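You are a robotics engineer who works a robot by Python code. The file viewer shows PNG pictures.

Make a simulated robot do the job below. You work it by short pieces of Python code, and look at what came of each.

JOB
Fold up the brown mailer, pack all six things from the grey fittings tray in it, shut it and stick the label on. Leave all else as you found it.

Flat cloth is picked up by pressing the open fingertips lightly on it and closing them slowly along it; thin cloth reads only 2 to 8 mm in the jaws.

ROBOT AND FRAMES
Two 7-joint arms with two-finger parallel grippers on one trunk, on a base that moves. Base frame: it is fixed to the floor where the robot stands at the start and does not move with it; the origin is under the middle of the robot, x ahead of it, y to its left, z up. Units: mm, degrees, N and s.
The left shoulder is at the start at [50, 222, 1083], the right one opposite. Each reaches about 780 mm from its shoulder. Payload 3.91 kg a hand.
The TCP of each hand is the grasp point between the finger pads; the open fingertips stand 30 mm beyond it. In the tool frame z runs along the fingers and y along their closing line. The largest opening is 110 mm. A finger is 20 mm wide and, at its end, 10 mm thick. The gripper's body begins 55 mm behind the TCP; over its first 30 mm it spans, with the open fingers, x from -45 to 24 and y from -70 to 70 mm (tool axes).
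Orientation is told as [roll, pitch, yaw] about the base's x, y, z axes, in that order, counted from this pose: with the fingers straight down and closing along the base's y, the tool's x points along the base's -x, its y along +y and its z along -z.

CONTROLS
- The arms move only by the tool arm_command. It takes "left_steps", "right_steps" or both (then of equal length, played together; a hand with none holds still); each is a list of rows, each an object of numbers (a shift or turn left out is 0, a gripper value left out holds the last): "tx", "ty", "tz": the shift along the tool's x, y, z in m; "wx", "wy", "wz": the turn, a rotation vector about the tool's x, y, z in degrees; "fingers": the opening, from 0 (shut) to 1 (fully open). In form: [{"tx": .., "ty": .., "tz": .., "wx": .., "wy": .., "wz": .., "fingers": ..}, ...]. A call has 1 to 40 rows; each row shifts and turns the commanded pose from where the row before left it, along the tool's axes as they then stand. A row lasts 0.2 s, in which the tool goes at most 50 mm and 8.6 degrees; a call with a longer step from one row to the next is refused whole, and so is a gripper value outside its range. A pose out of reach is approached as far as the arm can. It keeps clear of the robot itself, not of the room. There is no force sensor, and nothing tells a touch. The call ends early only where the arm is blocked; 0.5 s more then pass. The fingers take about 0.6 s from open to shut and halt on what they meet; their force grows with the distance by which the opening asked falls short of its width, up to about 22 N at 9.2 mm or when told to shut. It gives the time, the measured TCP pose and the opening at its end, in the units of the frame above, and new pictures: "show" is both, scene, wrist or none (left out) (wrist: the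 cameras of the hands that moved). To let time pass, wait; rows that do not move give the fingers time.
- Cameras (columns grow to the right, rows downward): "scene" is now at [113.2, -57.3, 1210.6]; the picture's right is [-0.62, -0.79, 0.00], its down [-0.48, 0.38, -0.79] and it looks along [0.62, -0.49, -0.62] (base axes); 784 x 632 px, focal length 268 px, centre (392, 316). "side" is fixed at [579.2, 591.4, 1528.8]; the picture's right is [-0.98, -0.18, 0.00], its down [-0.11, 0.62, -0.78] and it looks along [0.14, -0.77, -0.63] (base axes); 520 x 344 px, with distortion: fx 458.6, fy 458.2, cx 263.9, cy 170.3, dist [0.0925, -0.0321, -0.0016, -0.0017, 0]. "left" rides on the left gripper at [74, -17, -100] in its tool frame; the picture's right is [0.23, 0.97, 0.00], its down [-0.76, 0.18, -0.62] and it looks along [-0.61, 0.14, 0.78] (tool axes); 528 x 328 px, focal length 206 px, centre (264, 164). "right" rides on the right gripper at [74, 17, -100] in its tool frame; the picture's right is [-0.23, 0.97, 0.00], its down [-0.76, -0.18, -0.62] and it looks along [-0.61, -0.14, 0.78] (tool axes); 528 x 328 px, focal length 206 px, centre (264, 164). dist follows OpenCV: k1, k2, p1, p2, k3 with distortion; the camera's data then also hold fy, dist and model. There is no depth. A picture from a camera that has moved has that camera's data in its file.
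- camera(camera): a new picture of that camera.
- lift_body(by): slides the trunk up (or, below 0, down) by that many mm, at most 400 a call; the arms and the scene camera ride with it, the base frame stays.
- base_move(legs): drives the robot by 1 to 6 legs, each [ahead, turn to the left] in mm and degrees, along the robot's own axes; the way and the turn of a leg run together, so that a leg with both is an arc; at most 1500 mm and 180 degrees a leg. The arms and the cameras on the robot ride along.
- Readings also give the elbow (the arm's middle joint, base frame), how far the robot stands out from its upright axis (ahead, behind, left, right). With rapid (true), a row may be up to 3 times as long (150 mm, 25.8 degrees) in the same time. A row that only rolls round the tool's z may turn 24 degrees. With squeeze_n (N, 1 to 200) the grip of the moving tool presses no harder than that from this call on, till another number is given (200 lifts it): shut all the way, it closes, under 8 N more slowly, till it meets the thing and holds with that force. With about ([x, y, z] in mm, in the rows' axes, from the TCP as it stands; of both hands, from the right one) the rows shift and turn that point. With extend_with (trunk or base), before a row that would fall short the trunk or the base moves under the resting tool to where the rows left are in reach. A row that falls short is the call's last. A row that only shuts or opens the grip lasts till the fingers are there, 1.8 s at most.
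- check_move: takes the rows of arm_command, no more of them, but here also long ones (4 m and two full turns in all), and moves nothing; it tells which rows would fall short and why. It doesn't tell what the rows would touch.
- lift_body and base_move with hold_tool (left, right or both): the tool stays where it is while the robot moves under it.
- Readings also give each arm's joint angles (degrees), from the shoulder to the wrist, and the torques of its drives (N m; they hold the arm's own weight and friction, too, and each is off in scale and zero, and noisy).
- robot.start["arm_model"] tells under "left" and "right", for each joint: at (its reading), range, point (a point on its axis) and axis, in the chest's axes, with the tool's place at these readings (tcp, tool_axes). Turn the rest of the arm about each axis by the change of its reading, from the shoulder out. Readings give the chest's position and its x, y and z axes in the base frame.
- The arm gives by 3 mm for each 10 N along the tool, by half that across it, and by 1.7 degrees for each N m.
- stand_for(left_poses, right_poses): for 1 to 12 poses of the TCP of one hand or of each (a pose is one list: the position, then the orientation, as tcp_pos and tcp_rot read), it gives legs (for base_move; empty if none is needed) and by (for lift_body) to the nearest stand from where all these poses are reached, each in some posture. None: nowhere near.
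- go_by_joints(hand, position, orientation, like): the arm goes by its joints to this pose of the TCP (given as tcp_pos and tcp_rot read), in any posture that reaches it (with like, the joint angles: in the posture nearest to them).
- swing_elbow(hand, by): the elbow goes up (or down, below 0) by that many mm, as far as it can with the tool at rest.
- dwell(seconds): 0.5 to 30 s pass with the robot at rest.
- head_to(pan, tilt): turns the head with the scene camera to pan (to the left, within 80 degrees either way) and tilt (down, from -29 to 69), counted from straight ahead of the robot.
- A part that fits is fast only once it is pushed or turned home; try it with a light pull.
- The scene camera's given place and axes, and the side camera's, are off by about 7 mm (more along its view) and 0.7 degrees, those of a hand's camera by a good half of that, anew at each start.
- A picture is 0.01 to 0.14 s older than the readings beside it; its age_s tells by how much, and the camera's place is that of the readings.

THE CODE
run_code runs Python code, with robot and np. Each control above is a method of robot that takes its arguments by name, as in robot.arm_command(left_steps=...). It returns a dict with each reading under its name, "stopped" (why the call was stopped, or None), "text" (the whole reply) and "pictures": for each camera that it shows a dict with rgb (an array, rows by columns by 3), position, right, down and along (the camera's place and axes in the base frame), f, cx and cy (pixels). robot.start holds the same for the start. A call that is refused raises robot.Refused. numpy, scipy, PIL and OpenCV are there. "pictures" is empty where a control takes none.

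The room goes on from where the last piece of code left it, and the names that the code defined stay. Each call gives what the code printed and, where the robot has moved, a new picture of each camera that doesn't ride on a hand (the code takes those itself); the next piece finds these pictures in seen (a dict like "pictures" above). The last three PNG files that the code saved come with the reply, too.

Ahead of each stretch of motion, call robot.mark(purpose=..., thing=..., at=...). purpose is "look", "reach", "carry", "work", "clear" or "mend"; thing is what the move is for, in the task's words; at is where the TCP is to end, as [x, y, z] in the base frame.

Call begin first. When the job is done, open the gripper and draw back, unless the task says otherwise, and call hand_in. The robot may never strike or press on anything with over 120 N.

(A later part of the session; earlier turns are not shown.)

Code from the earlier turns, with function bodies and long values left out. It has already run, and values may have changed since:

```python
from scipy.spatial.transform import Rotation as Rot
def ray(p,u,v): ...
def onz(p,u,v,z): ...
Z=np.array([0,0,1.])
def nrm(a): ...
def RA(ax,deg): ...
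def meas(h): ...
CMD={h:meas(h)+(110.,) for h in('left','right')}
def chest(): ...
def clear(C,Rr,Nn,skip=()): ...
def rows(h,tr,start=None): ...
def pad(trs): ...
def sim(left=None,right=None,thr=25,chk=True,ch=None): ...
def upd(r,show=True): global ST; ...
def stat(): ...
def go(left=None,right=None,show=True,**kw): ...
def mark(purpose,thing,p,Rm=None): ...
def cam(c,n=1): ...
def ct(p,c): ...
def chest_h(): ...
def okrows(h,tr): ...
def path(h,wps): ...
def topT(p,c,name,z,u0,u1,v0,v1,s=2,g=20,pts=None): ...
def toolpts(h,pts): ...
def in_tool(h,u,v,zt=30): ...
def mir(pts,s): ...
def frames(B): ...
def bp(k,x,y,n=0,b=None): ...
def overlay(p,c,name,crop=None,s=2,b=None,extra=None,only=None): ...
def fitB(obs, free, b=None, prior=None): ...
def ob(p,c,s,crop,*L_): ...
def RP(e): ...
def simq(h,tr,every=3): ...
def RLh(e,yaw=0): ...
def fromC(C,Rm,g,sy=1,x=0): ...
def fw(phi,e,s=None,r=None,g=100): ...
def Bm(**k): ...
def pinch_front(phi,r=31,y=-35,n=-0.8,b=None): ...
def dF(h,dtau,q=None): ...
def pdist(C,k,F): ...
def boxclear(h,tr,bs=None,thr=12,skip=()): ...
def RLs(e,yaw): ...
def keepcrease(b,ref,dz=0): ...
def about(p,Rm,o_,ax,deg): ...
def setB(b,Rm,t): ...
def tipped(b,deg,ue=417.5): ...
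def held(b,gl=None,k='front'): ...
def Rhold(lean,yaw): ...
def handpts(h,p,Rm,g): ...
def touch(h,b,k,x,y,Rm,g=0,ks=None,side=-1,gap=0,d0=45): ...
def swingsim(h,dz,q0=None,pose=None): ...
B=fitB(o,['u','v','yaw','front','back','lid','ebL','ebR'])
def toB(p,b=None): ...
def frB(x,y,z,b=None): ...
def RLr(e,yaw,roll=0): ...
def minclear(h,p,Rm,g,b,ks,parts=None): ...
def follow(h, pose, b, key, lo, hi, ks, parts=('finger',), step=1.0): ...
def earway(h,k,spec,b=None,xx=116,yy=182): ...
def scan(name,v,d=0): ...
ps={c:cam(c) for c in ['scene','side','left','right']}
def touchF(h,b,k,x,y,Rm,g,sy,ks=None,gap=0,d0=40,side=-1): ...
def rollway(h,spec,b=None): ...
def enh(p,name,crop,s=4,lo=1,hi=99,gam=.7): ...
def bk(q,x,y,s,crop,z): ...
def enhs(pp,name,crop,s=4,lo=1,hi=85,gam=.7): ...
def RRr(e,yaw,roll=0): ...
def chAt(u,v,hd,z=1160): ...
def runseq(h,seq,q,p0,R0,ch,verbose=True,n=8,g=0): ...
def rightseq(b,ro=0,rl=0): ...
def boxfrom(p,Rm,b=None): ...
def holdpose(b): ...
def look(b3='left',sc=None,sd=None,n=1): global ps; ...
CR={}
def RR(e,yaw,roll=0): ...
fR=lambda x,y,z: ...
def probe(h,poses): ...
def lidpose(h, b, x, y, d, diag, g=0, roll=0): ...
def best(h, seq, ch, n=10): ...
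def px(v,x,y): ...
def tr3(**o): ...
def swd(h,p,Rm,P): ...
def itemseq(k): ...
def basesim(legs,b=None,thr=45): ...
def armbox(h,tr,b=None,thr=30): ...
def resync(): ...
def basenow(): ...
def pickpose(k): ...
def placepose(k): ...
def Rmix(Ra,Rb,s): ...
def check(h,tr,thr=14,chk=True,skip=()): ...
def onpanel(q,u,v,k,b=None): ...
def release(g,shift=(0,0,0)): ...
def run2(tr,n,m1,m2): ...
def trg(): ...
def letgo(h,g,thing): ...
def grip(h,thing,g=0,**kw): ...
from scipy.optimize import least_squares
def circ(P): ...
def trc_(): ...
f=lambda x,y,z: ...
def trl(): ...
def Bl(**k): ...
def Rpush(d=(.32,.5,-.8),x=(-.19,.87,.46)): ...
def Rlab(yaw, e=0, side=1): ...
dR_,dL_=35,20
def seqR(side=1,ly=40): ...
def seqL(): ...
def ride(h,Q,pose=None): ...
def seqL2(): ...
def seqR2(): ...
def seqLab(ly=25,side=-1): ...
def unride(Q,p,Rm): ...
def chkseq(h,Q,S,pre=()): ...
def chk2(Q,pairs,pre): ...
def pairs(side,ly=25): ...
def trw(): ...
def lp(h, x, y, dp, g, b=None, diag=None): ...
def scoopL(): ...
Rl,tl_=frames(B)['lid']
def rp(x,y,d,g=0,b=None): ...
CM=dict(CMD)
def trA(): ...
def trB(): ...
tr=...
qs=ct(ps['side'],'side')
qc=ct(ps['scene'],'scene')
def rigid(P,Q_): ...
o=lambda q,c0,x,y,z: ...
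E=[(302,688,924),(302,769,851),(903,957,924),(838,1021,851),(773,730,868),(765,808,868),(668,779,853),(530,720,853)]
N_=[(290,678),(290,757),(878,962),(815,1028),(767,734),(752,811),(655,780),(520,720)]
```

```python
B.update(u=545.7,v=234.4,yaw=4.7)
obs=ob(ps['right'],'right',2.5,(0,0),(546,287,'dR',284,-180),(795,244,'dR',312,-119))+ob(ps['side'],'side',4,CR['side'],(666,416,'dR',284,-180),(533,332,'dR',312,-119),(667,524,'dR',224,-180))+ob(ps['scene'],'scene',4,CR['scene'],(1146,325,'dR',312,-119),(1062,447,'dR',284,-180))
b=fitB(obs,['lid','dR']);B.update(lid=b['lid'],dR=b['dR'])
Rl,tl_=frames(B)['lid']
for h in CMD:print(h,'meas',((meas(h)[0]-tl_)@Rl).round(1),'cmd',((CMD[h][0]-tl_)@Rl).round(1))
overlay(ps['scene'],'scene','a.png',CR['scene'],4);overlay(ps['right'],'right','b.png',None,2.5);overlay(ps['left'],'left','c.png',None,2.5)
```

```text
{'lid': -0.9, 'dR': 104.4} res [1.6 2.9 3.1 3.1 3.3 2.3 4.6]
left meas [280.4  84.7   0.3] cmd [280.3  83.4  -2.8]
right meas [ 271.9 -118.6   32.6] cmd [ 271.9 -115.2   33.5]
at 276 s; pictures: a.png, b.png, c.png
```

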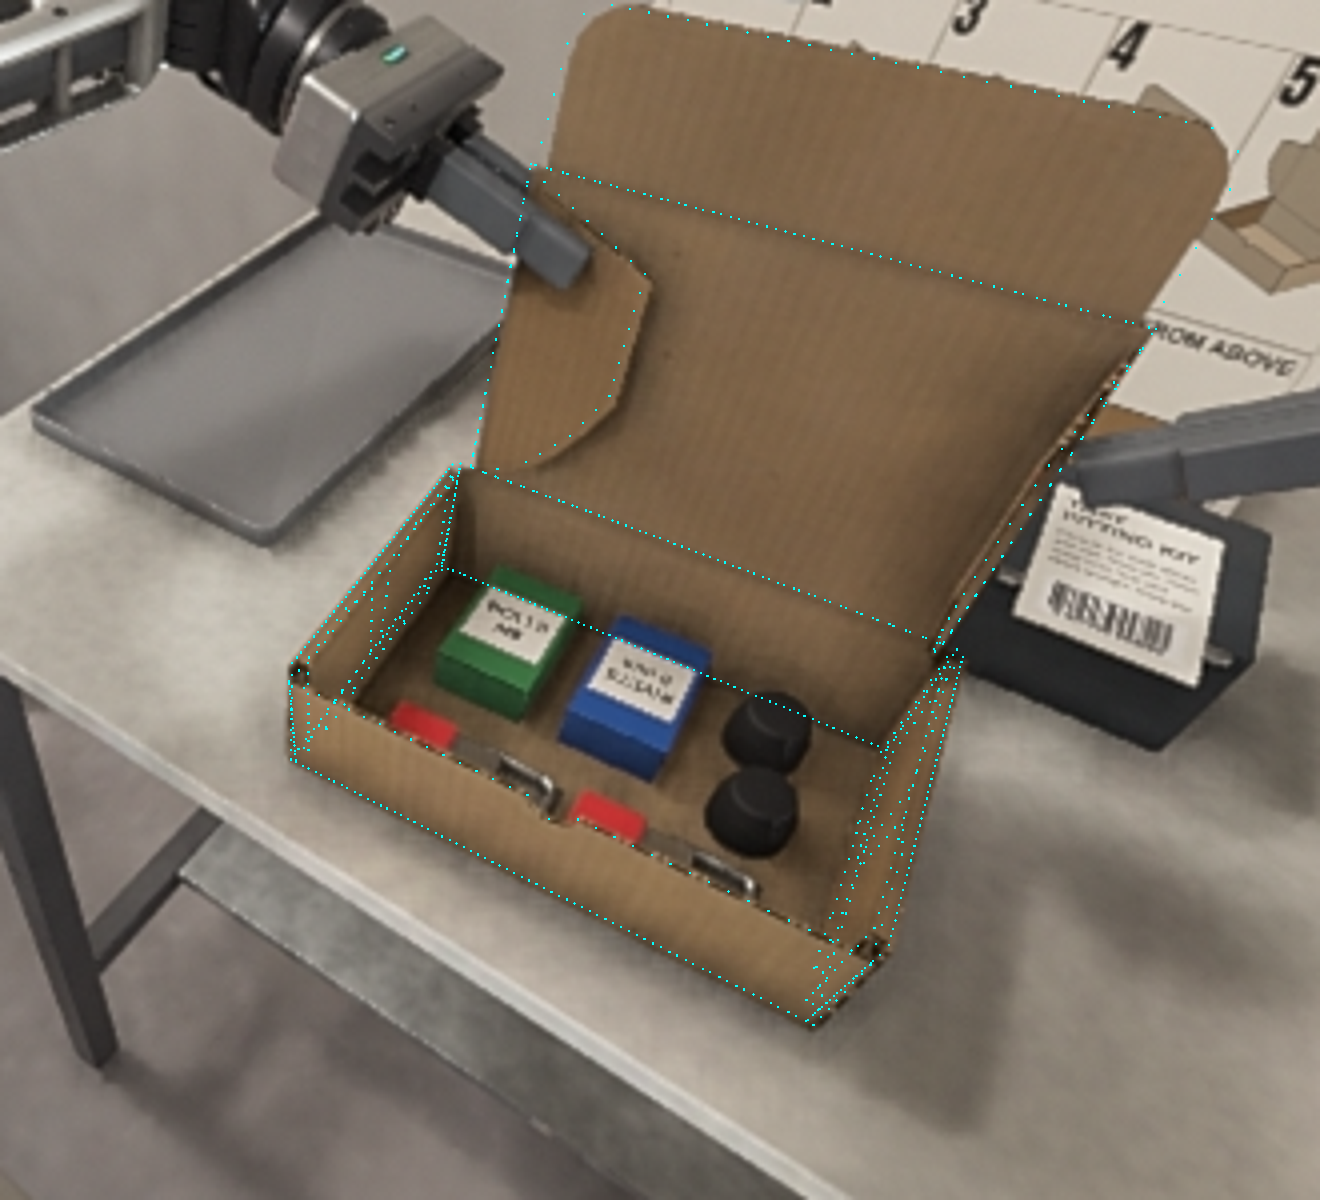

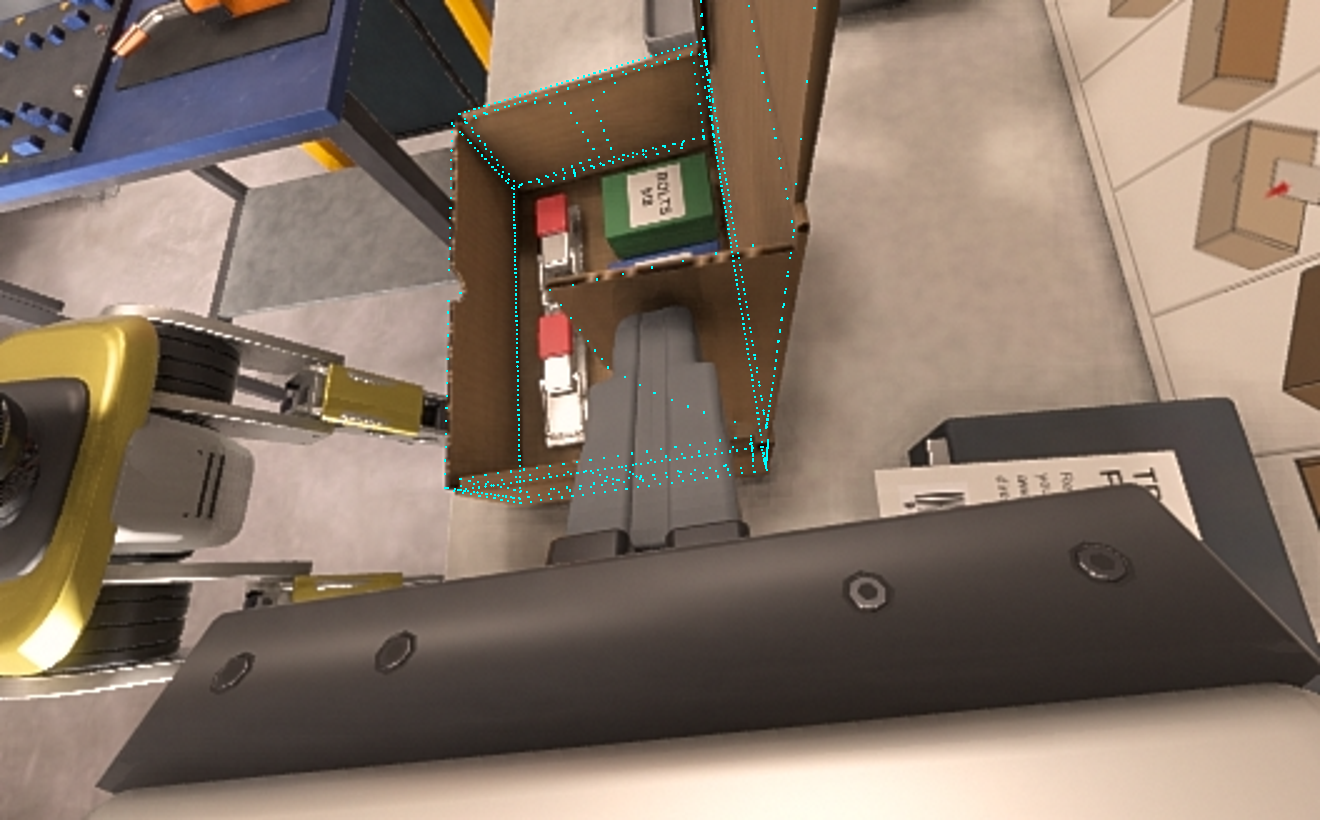

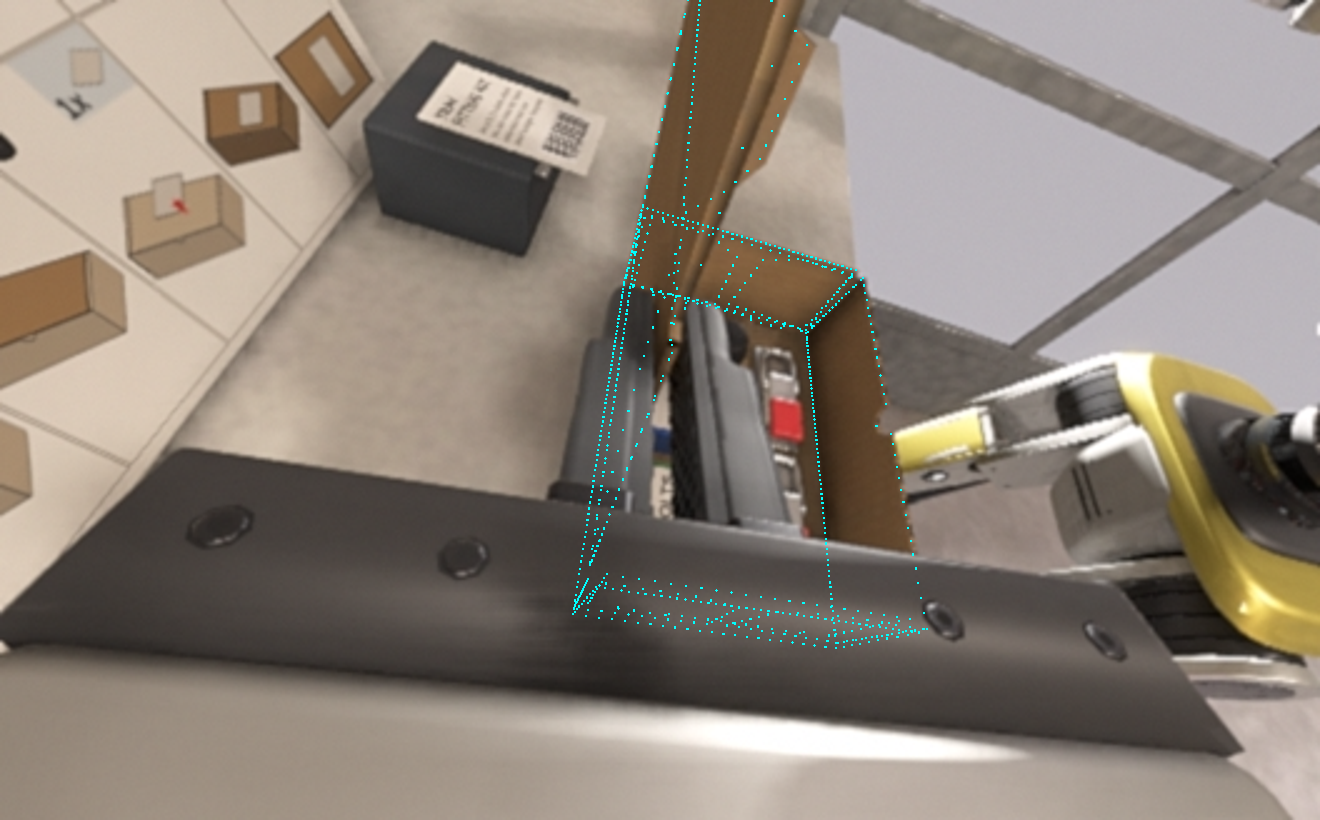

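```python
LP=(280.3,84.0,0.0)
def lL(a,g=0,x=LP[0],y=LP[1],d=LP[2]):return (*lidpose('left',Bl(lid=a),x,y,d,dL_),g)
def swing(a0,a1,T_):
    n=int(round(T_/.2));s=np.arange(1,n+1)/n;return a0+(a1-a0)*(.5-.5*np.cos(np.pi*s))*.75+(a1-a0)*.25*s
def blend(h,tr,p_now,k=4):
    # fade the present offset from the model path out over the first rows
    p0_,R0_=CMD[h][:2];dp=p0_-p_now[0];dR=Rot.from_matrix(R0_@p_now[1].T).as_rotvec()
    return [(p+dp*max(0,1-(i+1)/k),Rot.from_rotvec(dR*max(0,1-(i+1)/k)).as_matrix()@Rm,g) for i,(p,Rm,g) in enumerate(tr)]
A=swing(B['lid'],58,2.6)
trL=blend('left',[lL(a) for a in A],lL(B['lid']));trR=blend('right',[rp(272,114,34,0,Bl(lid=a)) for a in A],rp(272,114,34))
for a,l,r_ in zip(A,trL,trR):
    b=Bl(lid=a);print(round(a),minclear('right',*r_,b,['outR','topR','inR','front']),minclear('left',*l,b,['outL','topL','inL','front']),'flap edge',[toB(bp('dR',x,y,-3,b)).round(0).tolist() for x,y in[(161,-134),(172,-148),(196,-167),(224,-180)]])
sim(trL,trR)
```

```text
1 (107.6, 'topR', np.str_('finger')) (117.8, 'topL', np.str_('finger')) flap edge [[71.0, -118.0, 79.0], [58.0, -115.0, 91.0], [40.0, -110.0, 116.0], [29.0, -107.0, 144.0]]
4 (106.0, 'topR', np.str_('finger')) (117.2, 'topL', np.str_('finger')) flap edge [[70.0, -118.0, 79.0], [57.0, -115.0, 89.0], [38.0, -110.0, 113.0], [25.0, -107.0, 141.0]]
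8 (102.8, 'topR', np.str_('finger')) (116.4, 'topL', np.str_('finger')) flap edge [[70.0, -118.0, 78.0], [56.0, -115.0, 87.0], [35.0, -110.0, 110.0], [20.0, -107.0, 136.0]]
13 (98.0, 'topR', np.str_('finger')) (112.3, 'topL', np.str_('body')) flap edge [[70.0, -118.0, 76.0], [55.0, -115.0, 85.0], [32.0, -110.0, 105.0], [15.0, -107.0, 130.0]]
19 (91.5, 'topR', np.str_('finger')) (104.5, 'topL', np.str_('body')) flap edge [[70.0, -118.0, 74.0], [54.0, -115.0, 81.0], [29.0, -110.0, 99.0], [9.0, -107.0, 123.0]]
25 (83.2, 'topR', np.str_('finger')) (95.3, 'topL', np.str_('body')) flap edge [[70.0, -118.0, 73.0], [53.0, -115.0, 78.0], [27.0, -110.0, 93.0], [4.0, -107.0, 114.0]]
32 (73.7, 'topR', np.str_('finger')) (85.3, 'topL', np.str_('body')) flap edge [[70.0, -118.0, 71.0], [53.0, -115.0, 74.0], [25.0, -110.0, 86.0], [0.0, -107.0, 105.0]]
38 (63.3, 'topR', np.str_('finger')) (75.3, 'topL', np.str_('body')) flap edge [[70.0, -118.0, 69.0], [53.0, -115.0, 70.0], [24.0, -110.0, 79.0], [-2.0, -107.0, 95.0]]
44 (53.0, 'topR', np.str_('finger')) (66.2, 'outL', np.str_('body')) flap edge [[71.0, -118.0, 68.0], [53.0, -115.0, 67.0], [24.0, -110.0, 73.0], [-4.0, -107.0, 86.0]]
49 (43.3, 'topR', np.str_('finger')) (58.6, 'outL', np.str_('body')) flap edge [[71.0, -118.0, 66.0], [54.0, -115.0, 64.0], [24.0, -110.0, 68.0], [-5.0, -107.0, 78.0]]
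53 (35.2, 'topR', np.str_('finger')) (53.2, 'outL', np.str_('body')) flap edge [[72.0, -118.0, 65.0], [55.0, -115.0, 62.0], [24.0, -110.0, 63.0], [-5.0, -107.0, 71.0]]
56 (29.2, 'topR', np.str_('finger')) (49.9, 'outL', np.str_('body')) flap edge [[72.0, -118.0, 64.0], [55.0, -115.0, 60.0], [25.0, -110.0, 60.0], [-5.0, -107.0, 66.0]]
58 (25.6, 'topR', np.str_('finger')) (47.3, 'outL', np.str_('body')) flap edge [[73.0, -118.0, 64.0], [56.0, -115.0, 59.0], [26.0, -110.0, 58.0], [-5.0, -107.0, 64.0]]
n 13 near {} hands (np.float64(193.8), 'finger', 'finger', 12)
left q [ 26.  79. -45. 113. 161. -37.  28.] elbow [ 195.  647. 1108.] max step 15 6.5
right q [  48.   55.  -68.  123. -113.   20.  -65.] elbow [ 292. -319. 1045.] max step 16 6.5
every row is in reach
at 276 s; pictures: scene, side
```

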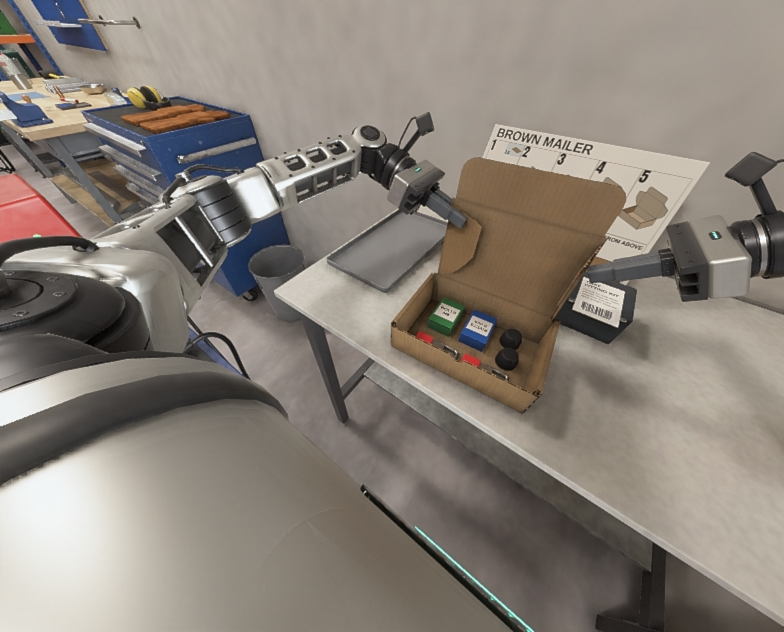

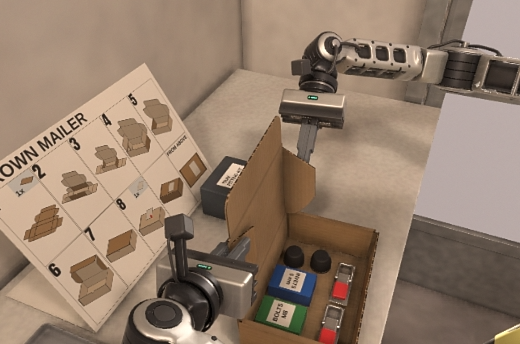

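```python
ext=[lL(a) for a in(64,70,76,82)]
print(robot.check_move(left_steps=rows('left',trL+ext),right_steps=rows('right',trR+[trR[-1]]*4))['text'])
mark('work','lid of the mailer',trL);go(trL,trR);B['lid']=58
look('right')
```

```text
every row is in reach
left tip [519.6 317.3 999.6] off [-2.9  0.5  1.6] rot [ 0.6  0.2 -0.5] g 6.7 q [ 26.  79. -45. 113. 160. -37.  28.] elb [ 192.  647. 1113.] tq [6.82, 6.4, 4.88, 0.61, 0.3, 0.92, -0.04]
right tip [523.7 116.9 964.8] off [-2.3 -1.5 -0.5] rot [-0.  -0.   0.1] g 0.0 q [  47.   55.  -69.  123. -112.   19.  -66.] elb [ 291. -318. 1045.] tq [9.29, 1.37, 5.03, 3.81, 0.2, -1.54, -0.01]
t 279.3 chest [ 100.  136. 1168.]
{'scene': (317, 157, 647, 457), 'side': (151, 64, 451, 344)}
at 279 s; pictures: scene, side, a.png, b.png, c.png
```

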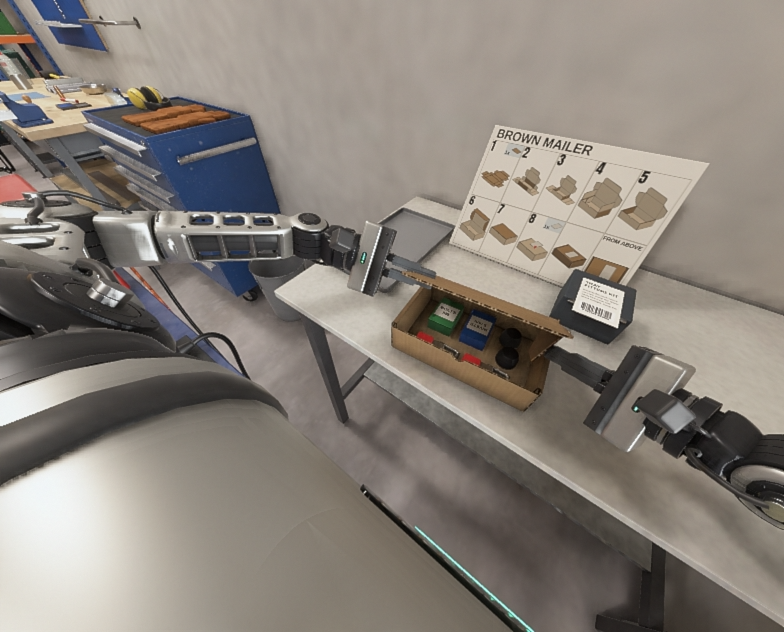

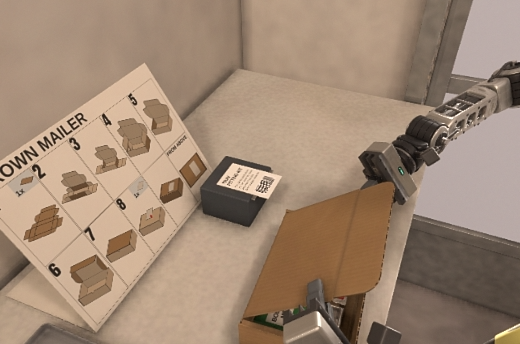

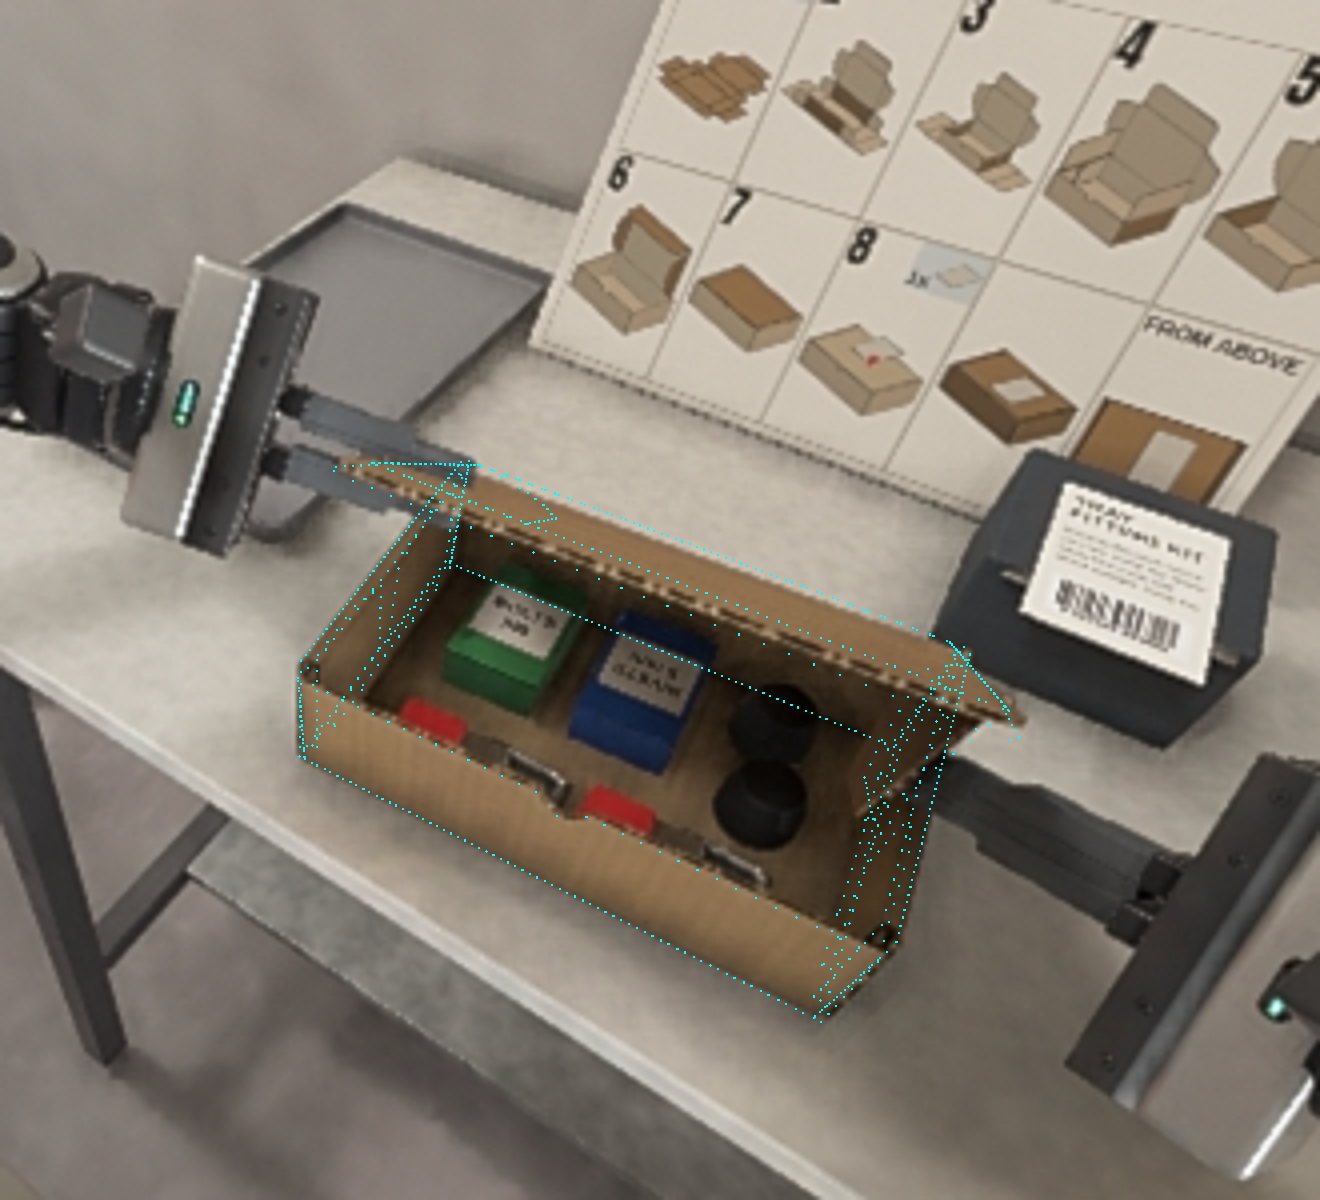

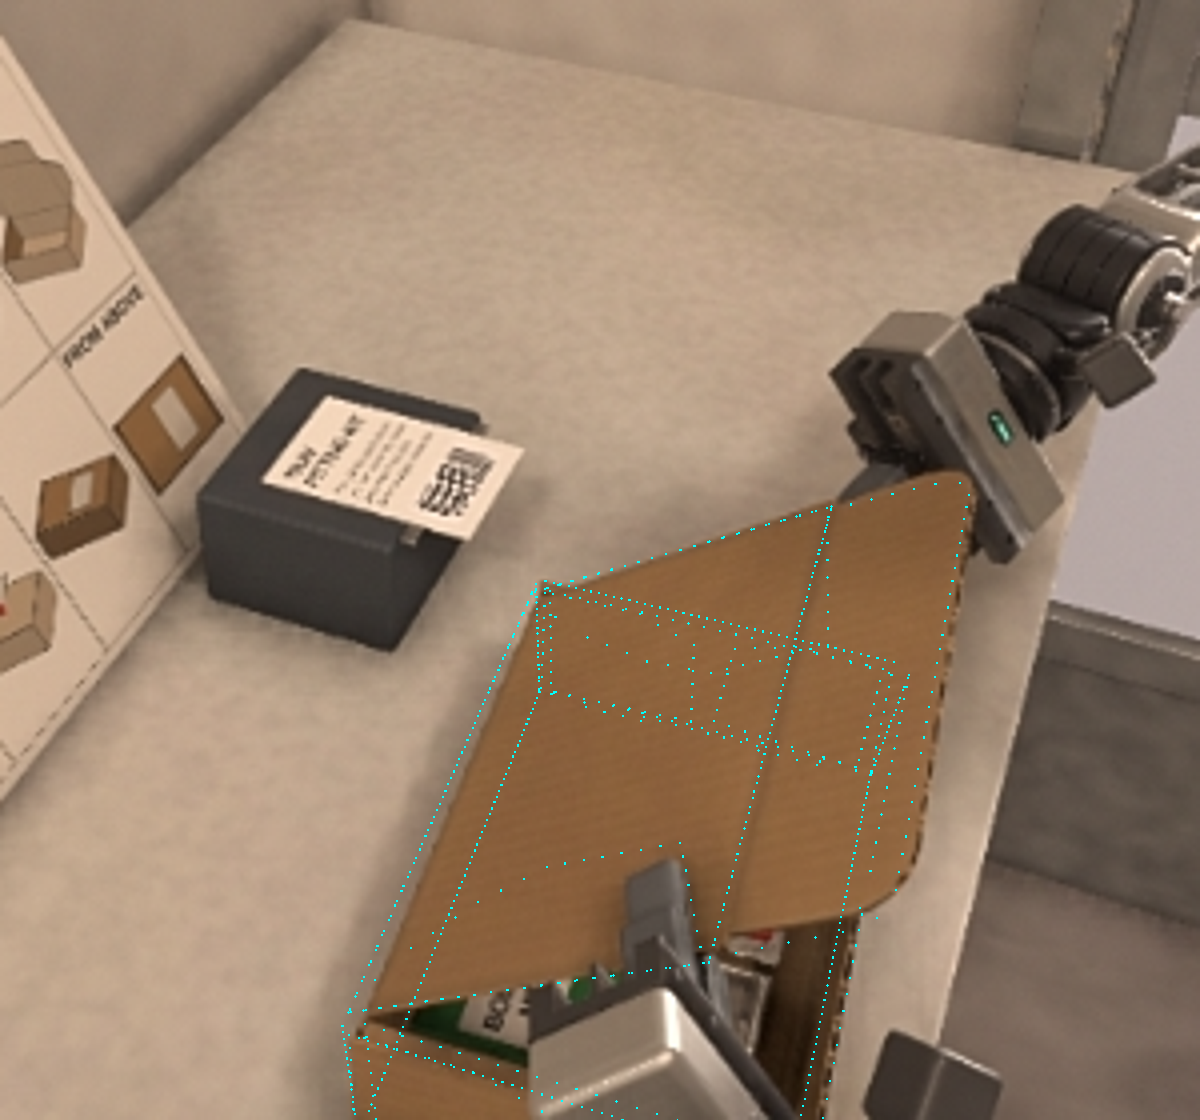

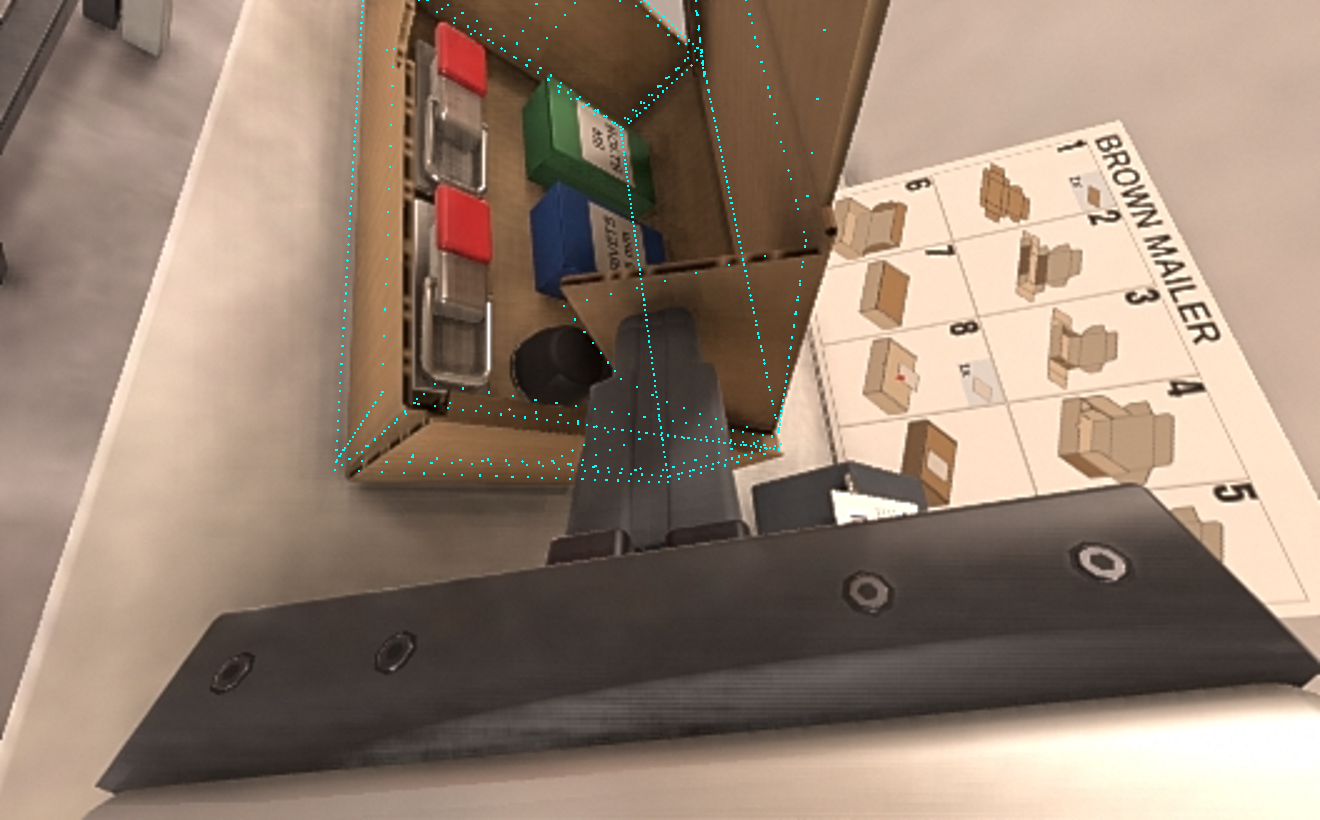

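```python
PS7=dict(ps);CR7=dict(CR)
enh(ps['right'],'a.png',(120,60,350,210),6,gam=.6);overlay(ps['left'],'left','b.png',None,2.5);enh(ps['side'],'c.png',(230,170,410,344),6,gam=.9)
```

```text
at 279 s; pictures: a.png, b.png, c.png
```

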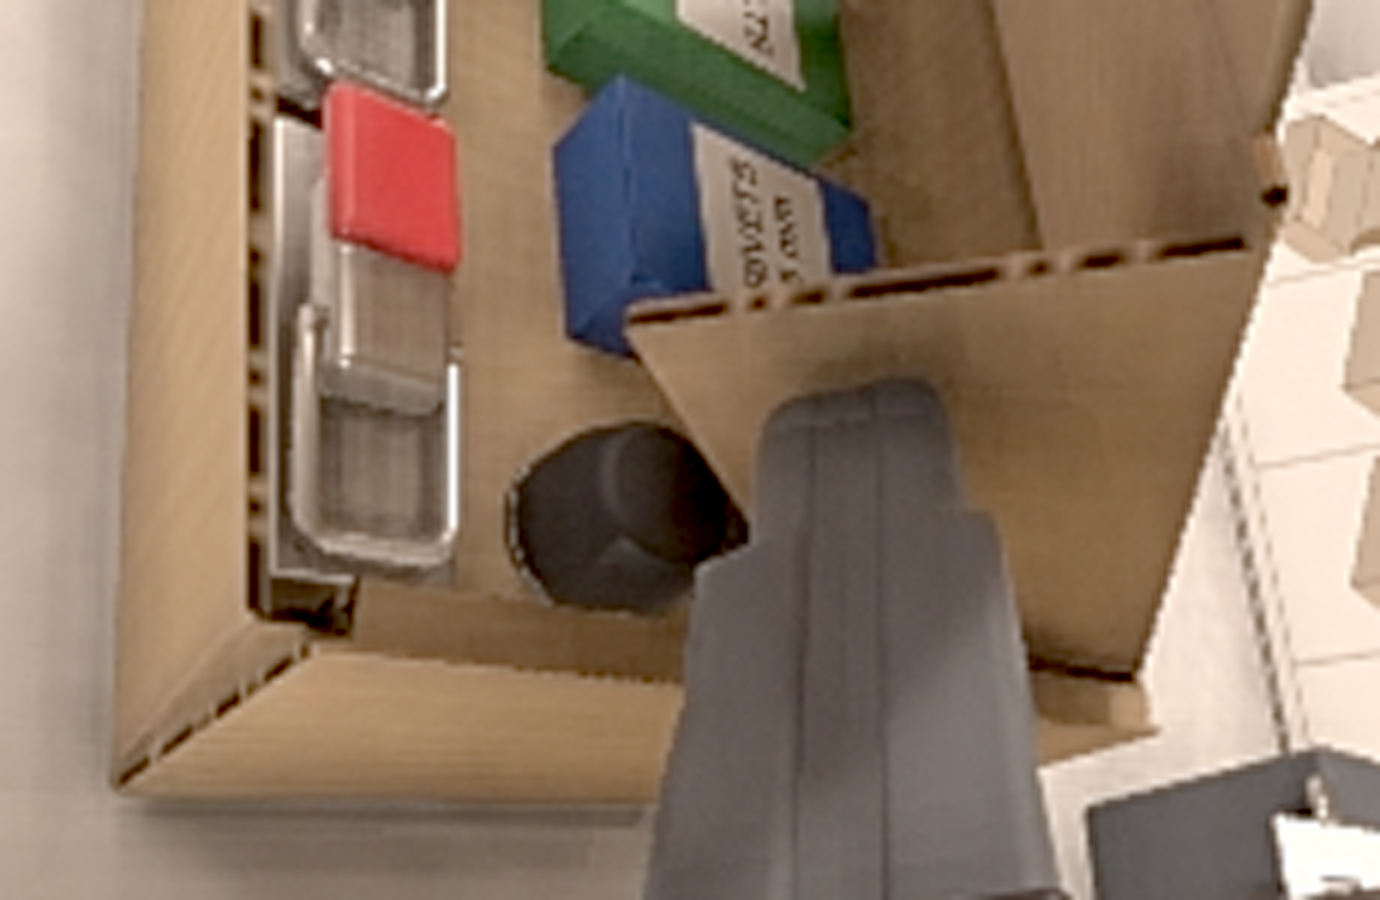

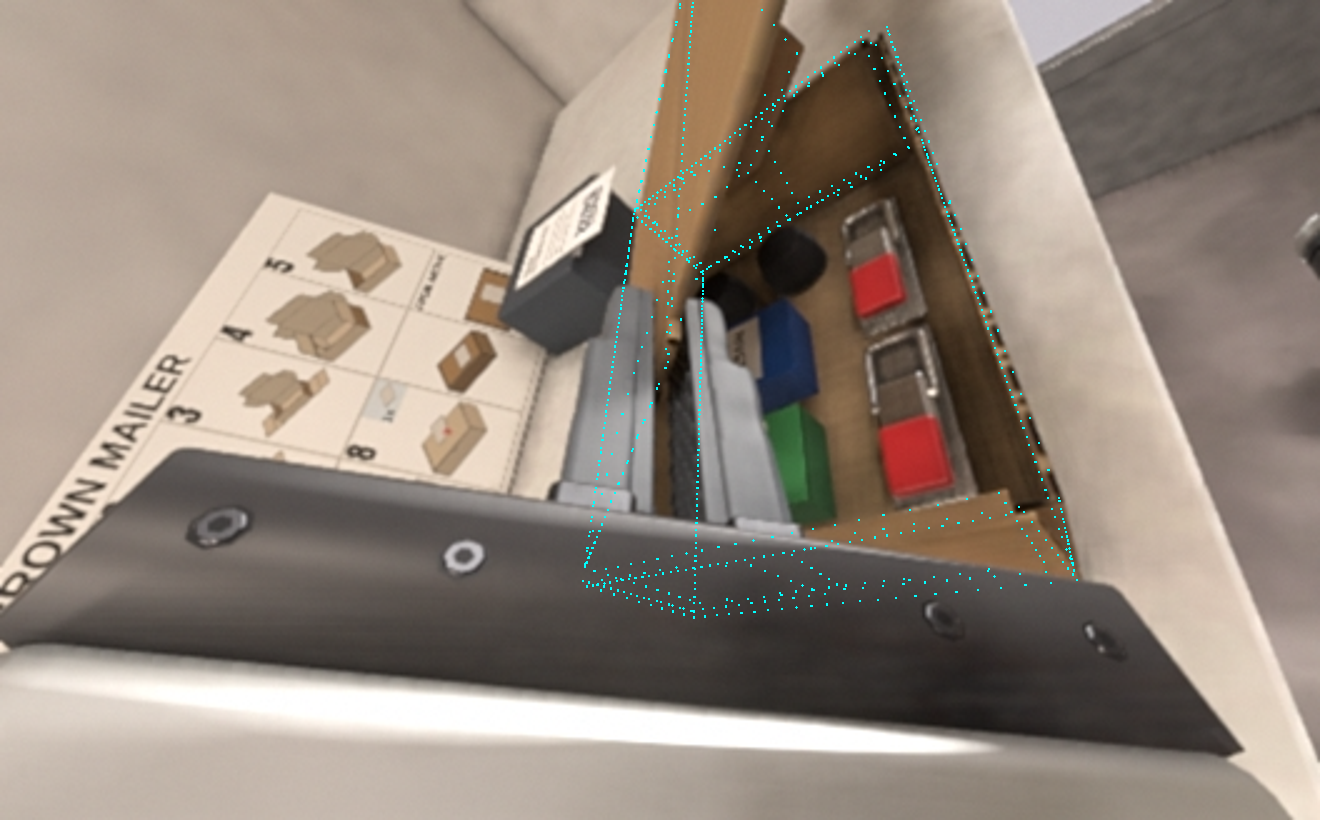

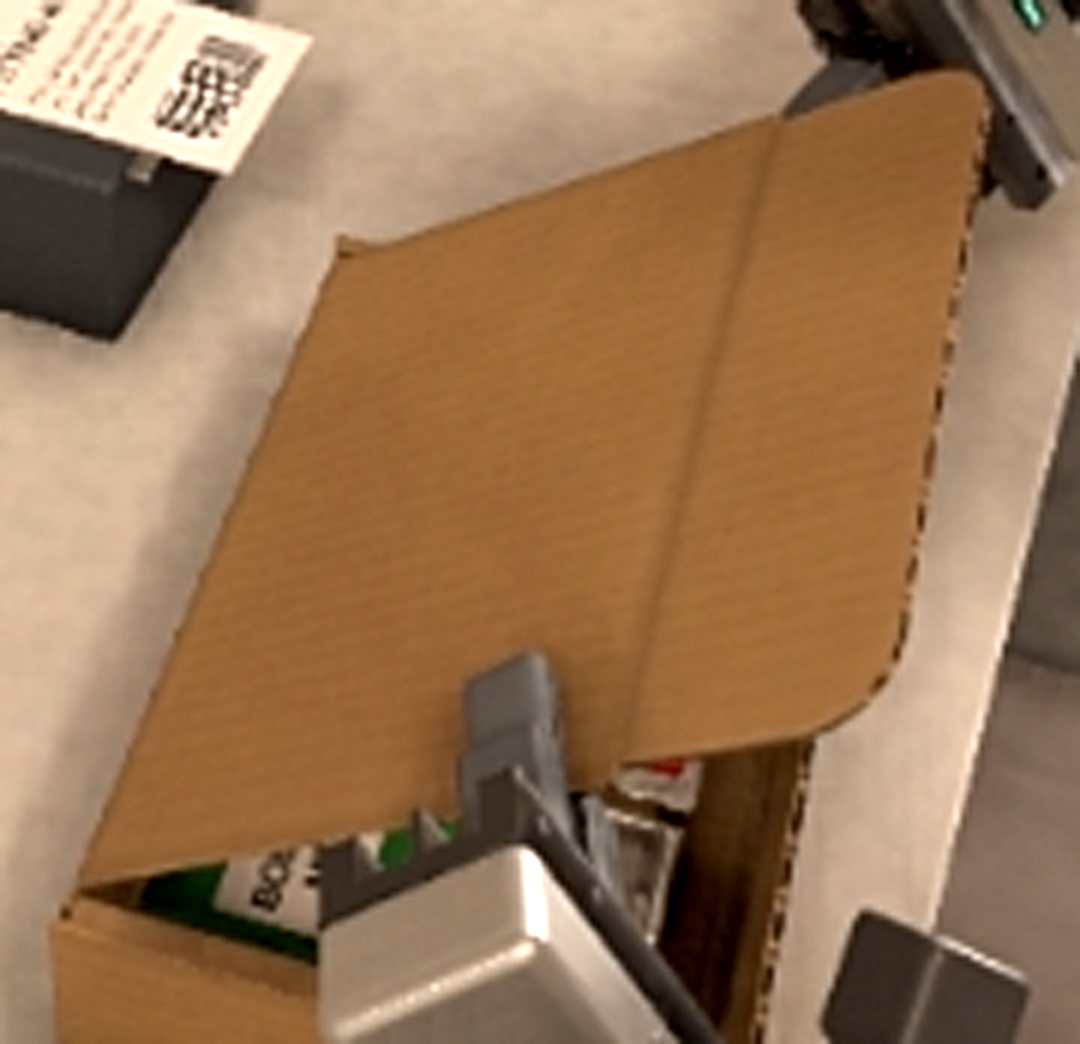

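```python
ql=ct(PS7['left'],'left');qr=ct(PS7['right'],'right');qs=ct(PS7['side'],'side');qc=ct(PS7['scene'],'scene')
def T3(*a):
    A=np.zeros((3,3));b_=np.zeros(3);Ls=[]
    for q,s,c0,x,y in a:
        o_,d_=ray(q,c0[0]+x/s-.5,c0[1]+y/s-.5);d_=nrm(d_);M=np.eye(3)-np.outer(d_,d_);A+=M;b_+=M@o_;Ls.append((o_,M))
    X=np.linalg.solve(A,b_);return X,[round(float(np.linalg.norm(M@(X-o_))),1) for o_,M in Ls]
for z in(923,926):
    print(z,'left',bk(ql,880,42,2.5,(0,0),z),bk(ql,985,300,2.5,(0,0),z),bk(ql,1048,470,2.5,(0,0),z),'right',bk(qr,257,20,6,(120,60),z),bk(qr,258,605,6,(120,60),z),'side',bk(qs,805,760,6,(230,170),z),bk(qs,762,1030,6,(230,170),z),'scene',bk(qc,400,718,4,CR7['scene'],z),bk(qc,800,918,4,CR7['scene'],z))
for nm,a in dict(frontR=[(qr,6,(120,60),258,610),(ql,2.5,(0,0),878,38),(qc,4,CR7['scene'],884,953)],creaseR=[(qr,6,(120,60),1274,150),(qs,6,(230,170),779,122)],creaseL=[(ql,2.5,(0,0),675,325),(qs,6,(230,170),626,760)],hingeR=[(qr,6,(120,60),1138,676),(qs,6,(230,170),342,258)],flapc=[(qr,6,(120,60),627,315),(ql,2.5,(0,0),803,47),(qc,4,CR7['scene'],858,816)]).items():
    X,e=T3(*a);print(nm,toB(X).round(1),e)
for k,x,y in(('front',-153.5,-125),('lid',314,-114),('lid',314,114),('lid',155.5,-117),('dR',284,-180)):print('model',k,toB(bp(k,x,y,-1.5)).round(1))
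print('hingeL',bk(qs,78,888,6,(230,170),929))
print('left tip',toB(meas('left')[0]).round(1),toB(CMD['left'][0]).round(1))
```

```text
923 left [ -84.6 -119.3   70. ] [-89.   58.3  70. ] [-89.3 117.   70. ] right [-84.5 -49.8  70. ] [ -83.2 -126.3   70. ] side [-87.1  18.9  70. ] [-89.3  98.6  70. ] scene [-84.3  76.4  70. ] [-88.2 -96.   70. ]
926 left [ -84.9 -113.4   73. ] [-89.2  60.7  73. ] [-89.5 118.2  73. ] right [-85.5 -52.7  73. ] [ -84.3 -127.5   73. ] side [-87.1  21.2  73. ] [-89.3 100.5  73. ] scene [-86.4  75.6  73. ] [-90.3 -95.4  73. ]
frontR [ -83.9 -126.6   68.5] [1.1, 0.3, 0.9]
creaseR [ -44.9 -115.9  169.4] [1.3, 1.3]
creaseL [-48.2 110.3 167.7] [3.0, 3.0]
hingeR [  80.4 -119.    73.7] [0.7, 0.7]
flapc [-57.  -98.6 101.7] [1.1, 0.7, 0.5]
model front [ -91. -125.   71.]
model lid [ -43.1 -114.   165.5]
model lid [-43.1 114.  165.5]
model lid [  86.7 -117.    74.6]
model dR [ -53.5 -105.2   98.4]
hingeL [ 77.7 119.6  76. ]
left tip [-19.2  84.7 146.6] [-16.4  84.  145. ]
at 279 s; pictures: none, as the robot has not moved
```

```python
PTS=[('front',-153.5,-120,(-84.3,-120,70)),('front',-153.5,100,(-89.2,100,70)),('front',-153.5,20,(-87.1,20,70)),('lid',314,-114,(-44.9,-114,168.5)),('lid',314,114,(-48.2,114,167.7)),('lid',155.5,-117,(80.4,-117,74)),('lid',155.5,117,(77.7,117,75))]
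PW=[(k,x,y,frB(*p_)) for k,x,y,p_ in PTS];fr=['u','yaw','front','back','lid'];b0=dict(B)
def f_(v):
    b={**b0,**dict(zip(fr,v))};return np.r_[np.concatenate([(bp(k,x,y,-1.5,b)-P)[[0,2]] for k,x,y,P in PW]),(v[0]-b0['u']-1.5)*1.0]
o_=least_squares(f_,[b0[k] for k in fr]);print(dict(zip(fr,o_.x.round(1))),o_.fun.round(1));B.update(dict(zip(fr,map(float,o_.x))));B['dR']=106
Rbx=RA(Z,B['yaw']);Rl,tl_=frames(B)['lid'];print('left meas',((meas('left')[0]-tl_)@Rl).round(1),'cmd',((CMD['left'][0]-tl_)@Rl).round(1),'rot',np.degrees(Rot.from_matrix(CMD['left'][1]@lidpose('left',B,0,0,0,dL_)[1].T).as_rotvec()).round(1))
for a in(0,9,15,19,23):
    b=Bl(lid=B['lid']+a,tuck=106);print(a,'crease',toB(bp('lid',314,0,-1.5,b)).round(1),'tip outer',toB(bp('tuck',378,0,-3,b)).round(1),'wall inner top',toB(bp('front',-153.5,30,0,b)).round(1))
overlay(PS7['left'],'left','a.png',None,2.5);overlay(PS7['right'],'right','b.png',None,2.5);overlay(PS7['side'],'side','c.png',CR7['side'],4)
```

```text
{'u': np.float64(547.6), 'yaw': np.float64(5.6), 'front': np.float64(85.5), 'back': np.float64(93.8), 'lid': np.float64(49.8)} [-0.7  1.2  0.6  1.2 -0.2  1.2 -0.7  0.2 -1.1  1.   1.4  0.5  0.3 -0.5  0.4]
left meas [277.   85.2  -1.3] cmd [273.8  84.4  -1.7] rot [ 0.1 -1.5 -0.9]
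0 crease [-49.4  -0.  168.7] tip outer [-75.5  -0.  108.6] wall inner top [-87.6  30.   71.3]
9 crease [-62.8  -0.  147.8] tip outer [-79.2  -0.   84.3] wall inner top [-87.6  30.   71.3]
15 crease [-69.8   0.  132.7] tip outer [-79.4   0.   67.9] wall inner top [-87.6  30.   71.3]
19 crease [-73.6   0.  122.3] tip outer [-78.7   0.   57. ] wall inner top [-87.6  30.   71.3]
23 crease [-76.6  -0.  111.7] tip outer [-77.2  -0.   46.2] wall inner top [-87.6  30.   71.3]
at 279 s; pictures: a.png, b.png, c.png
```

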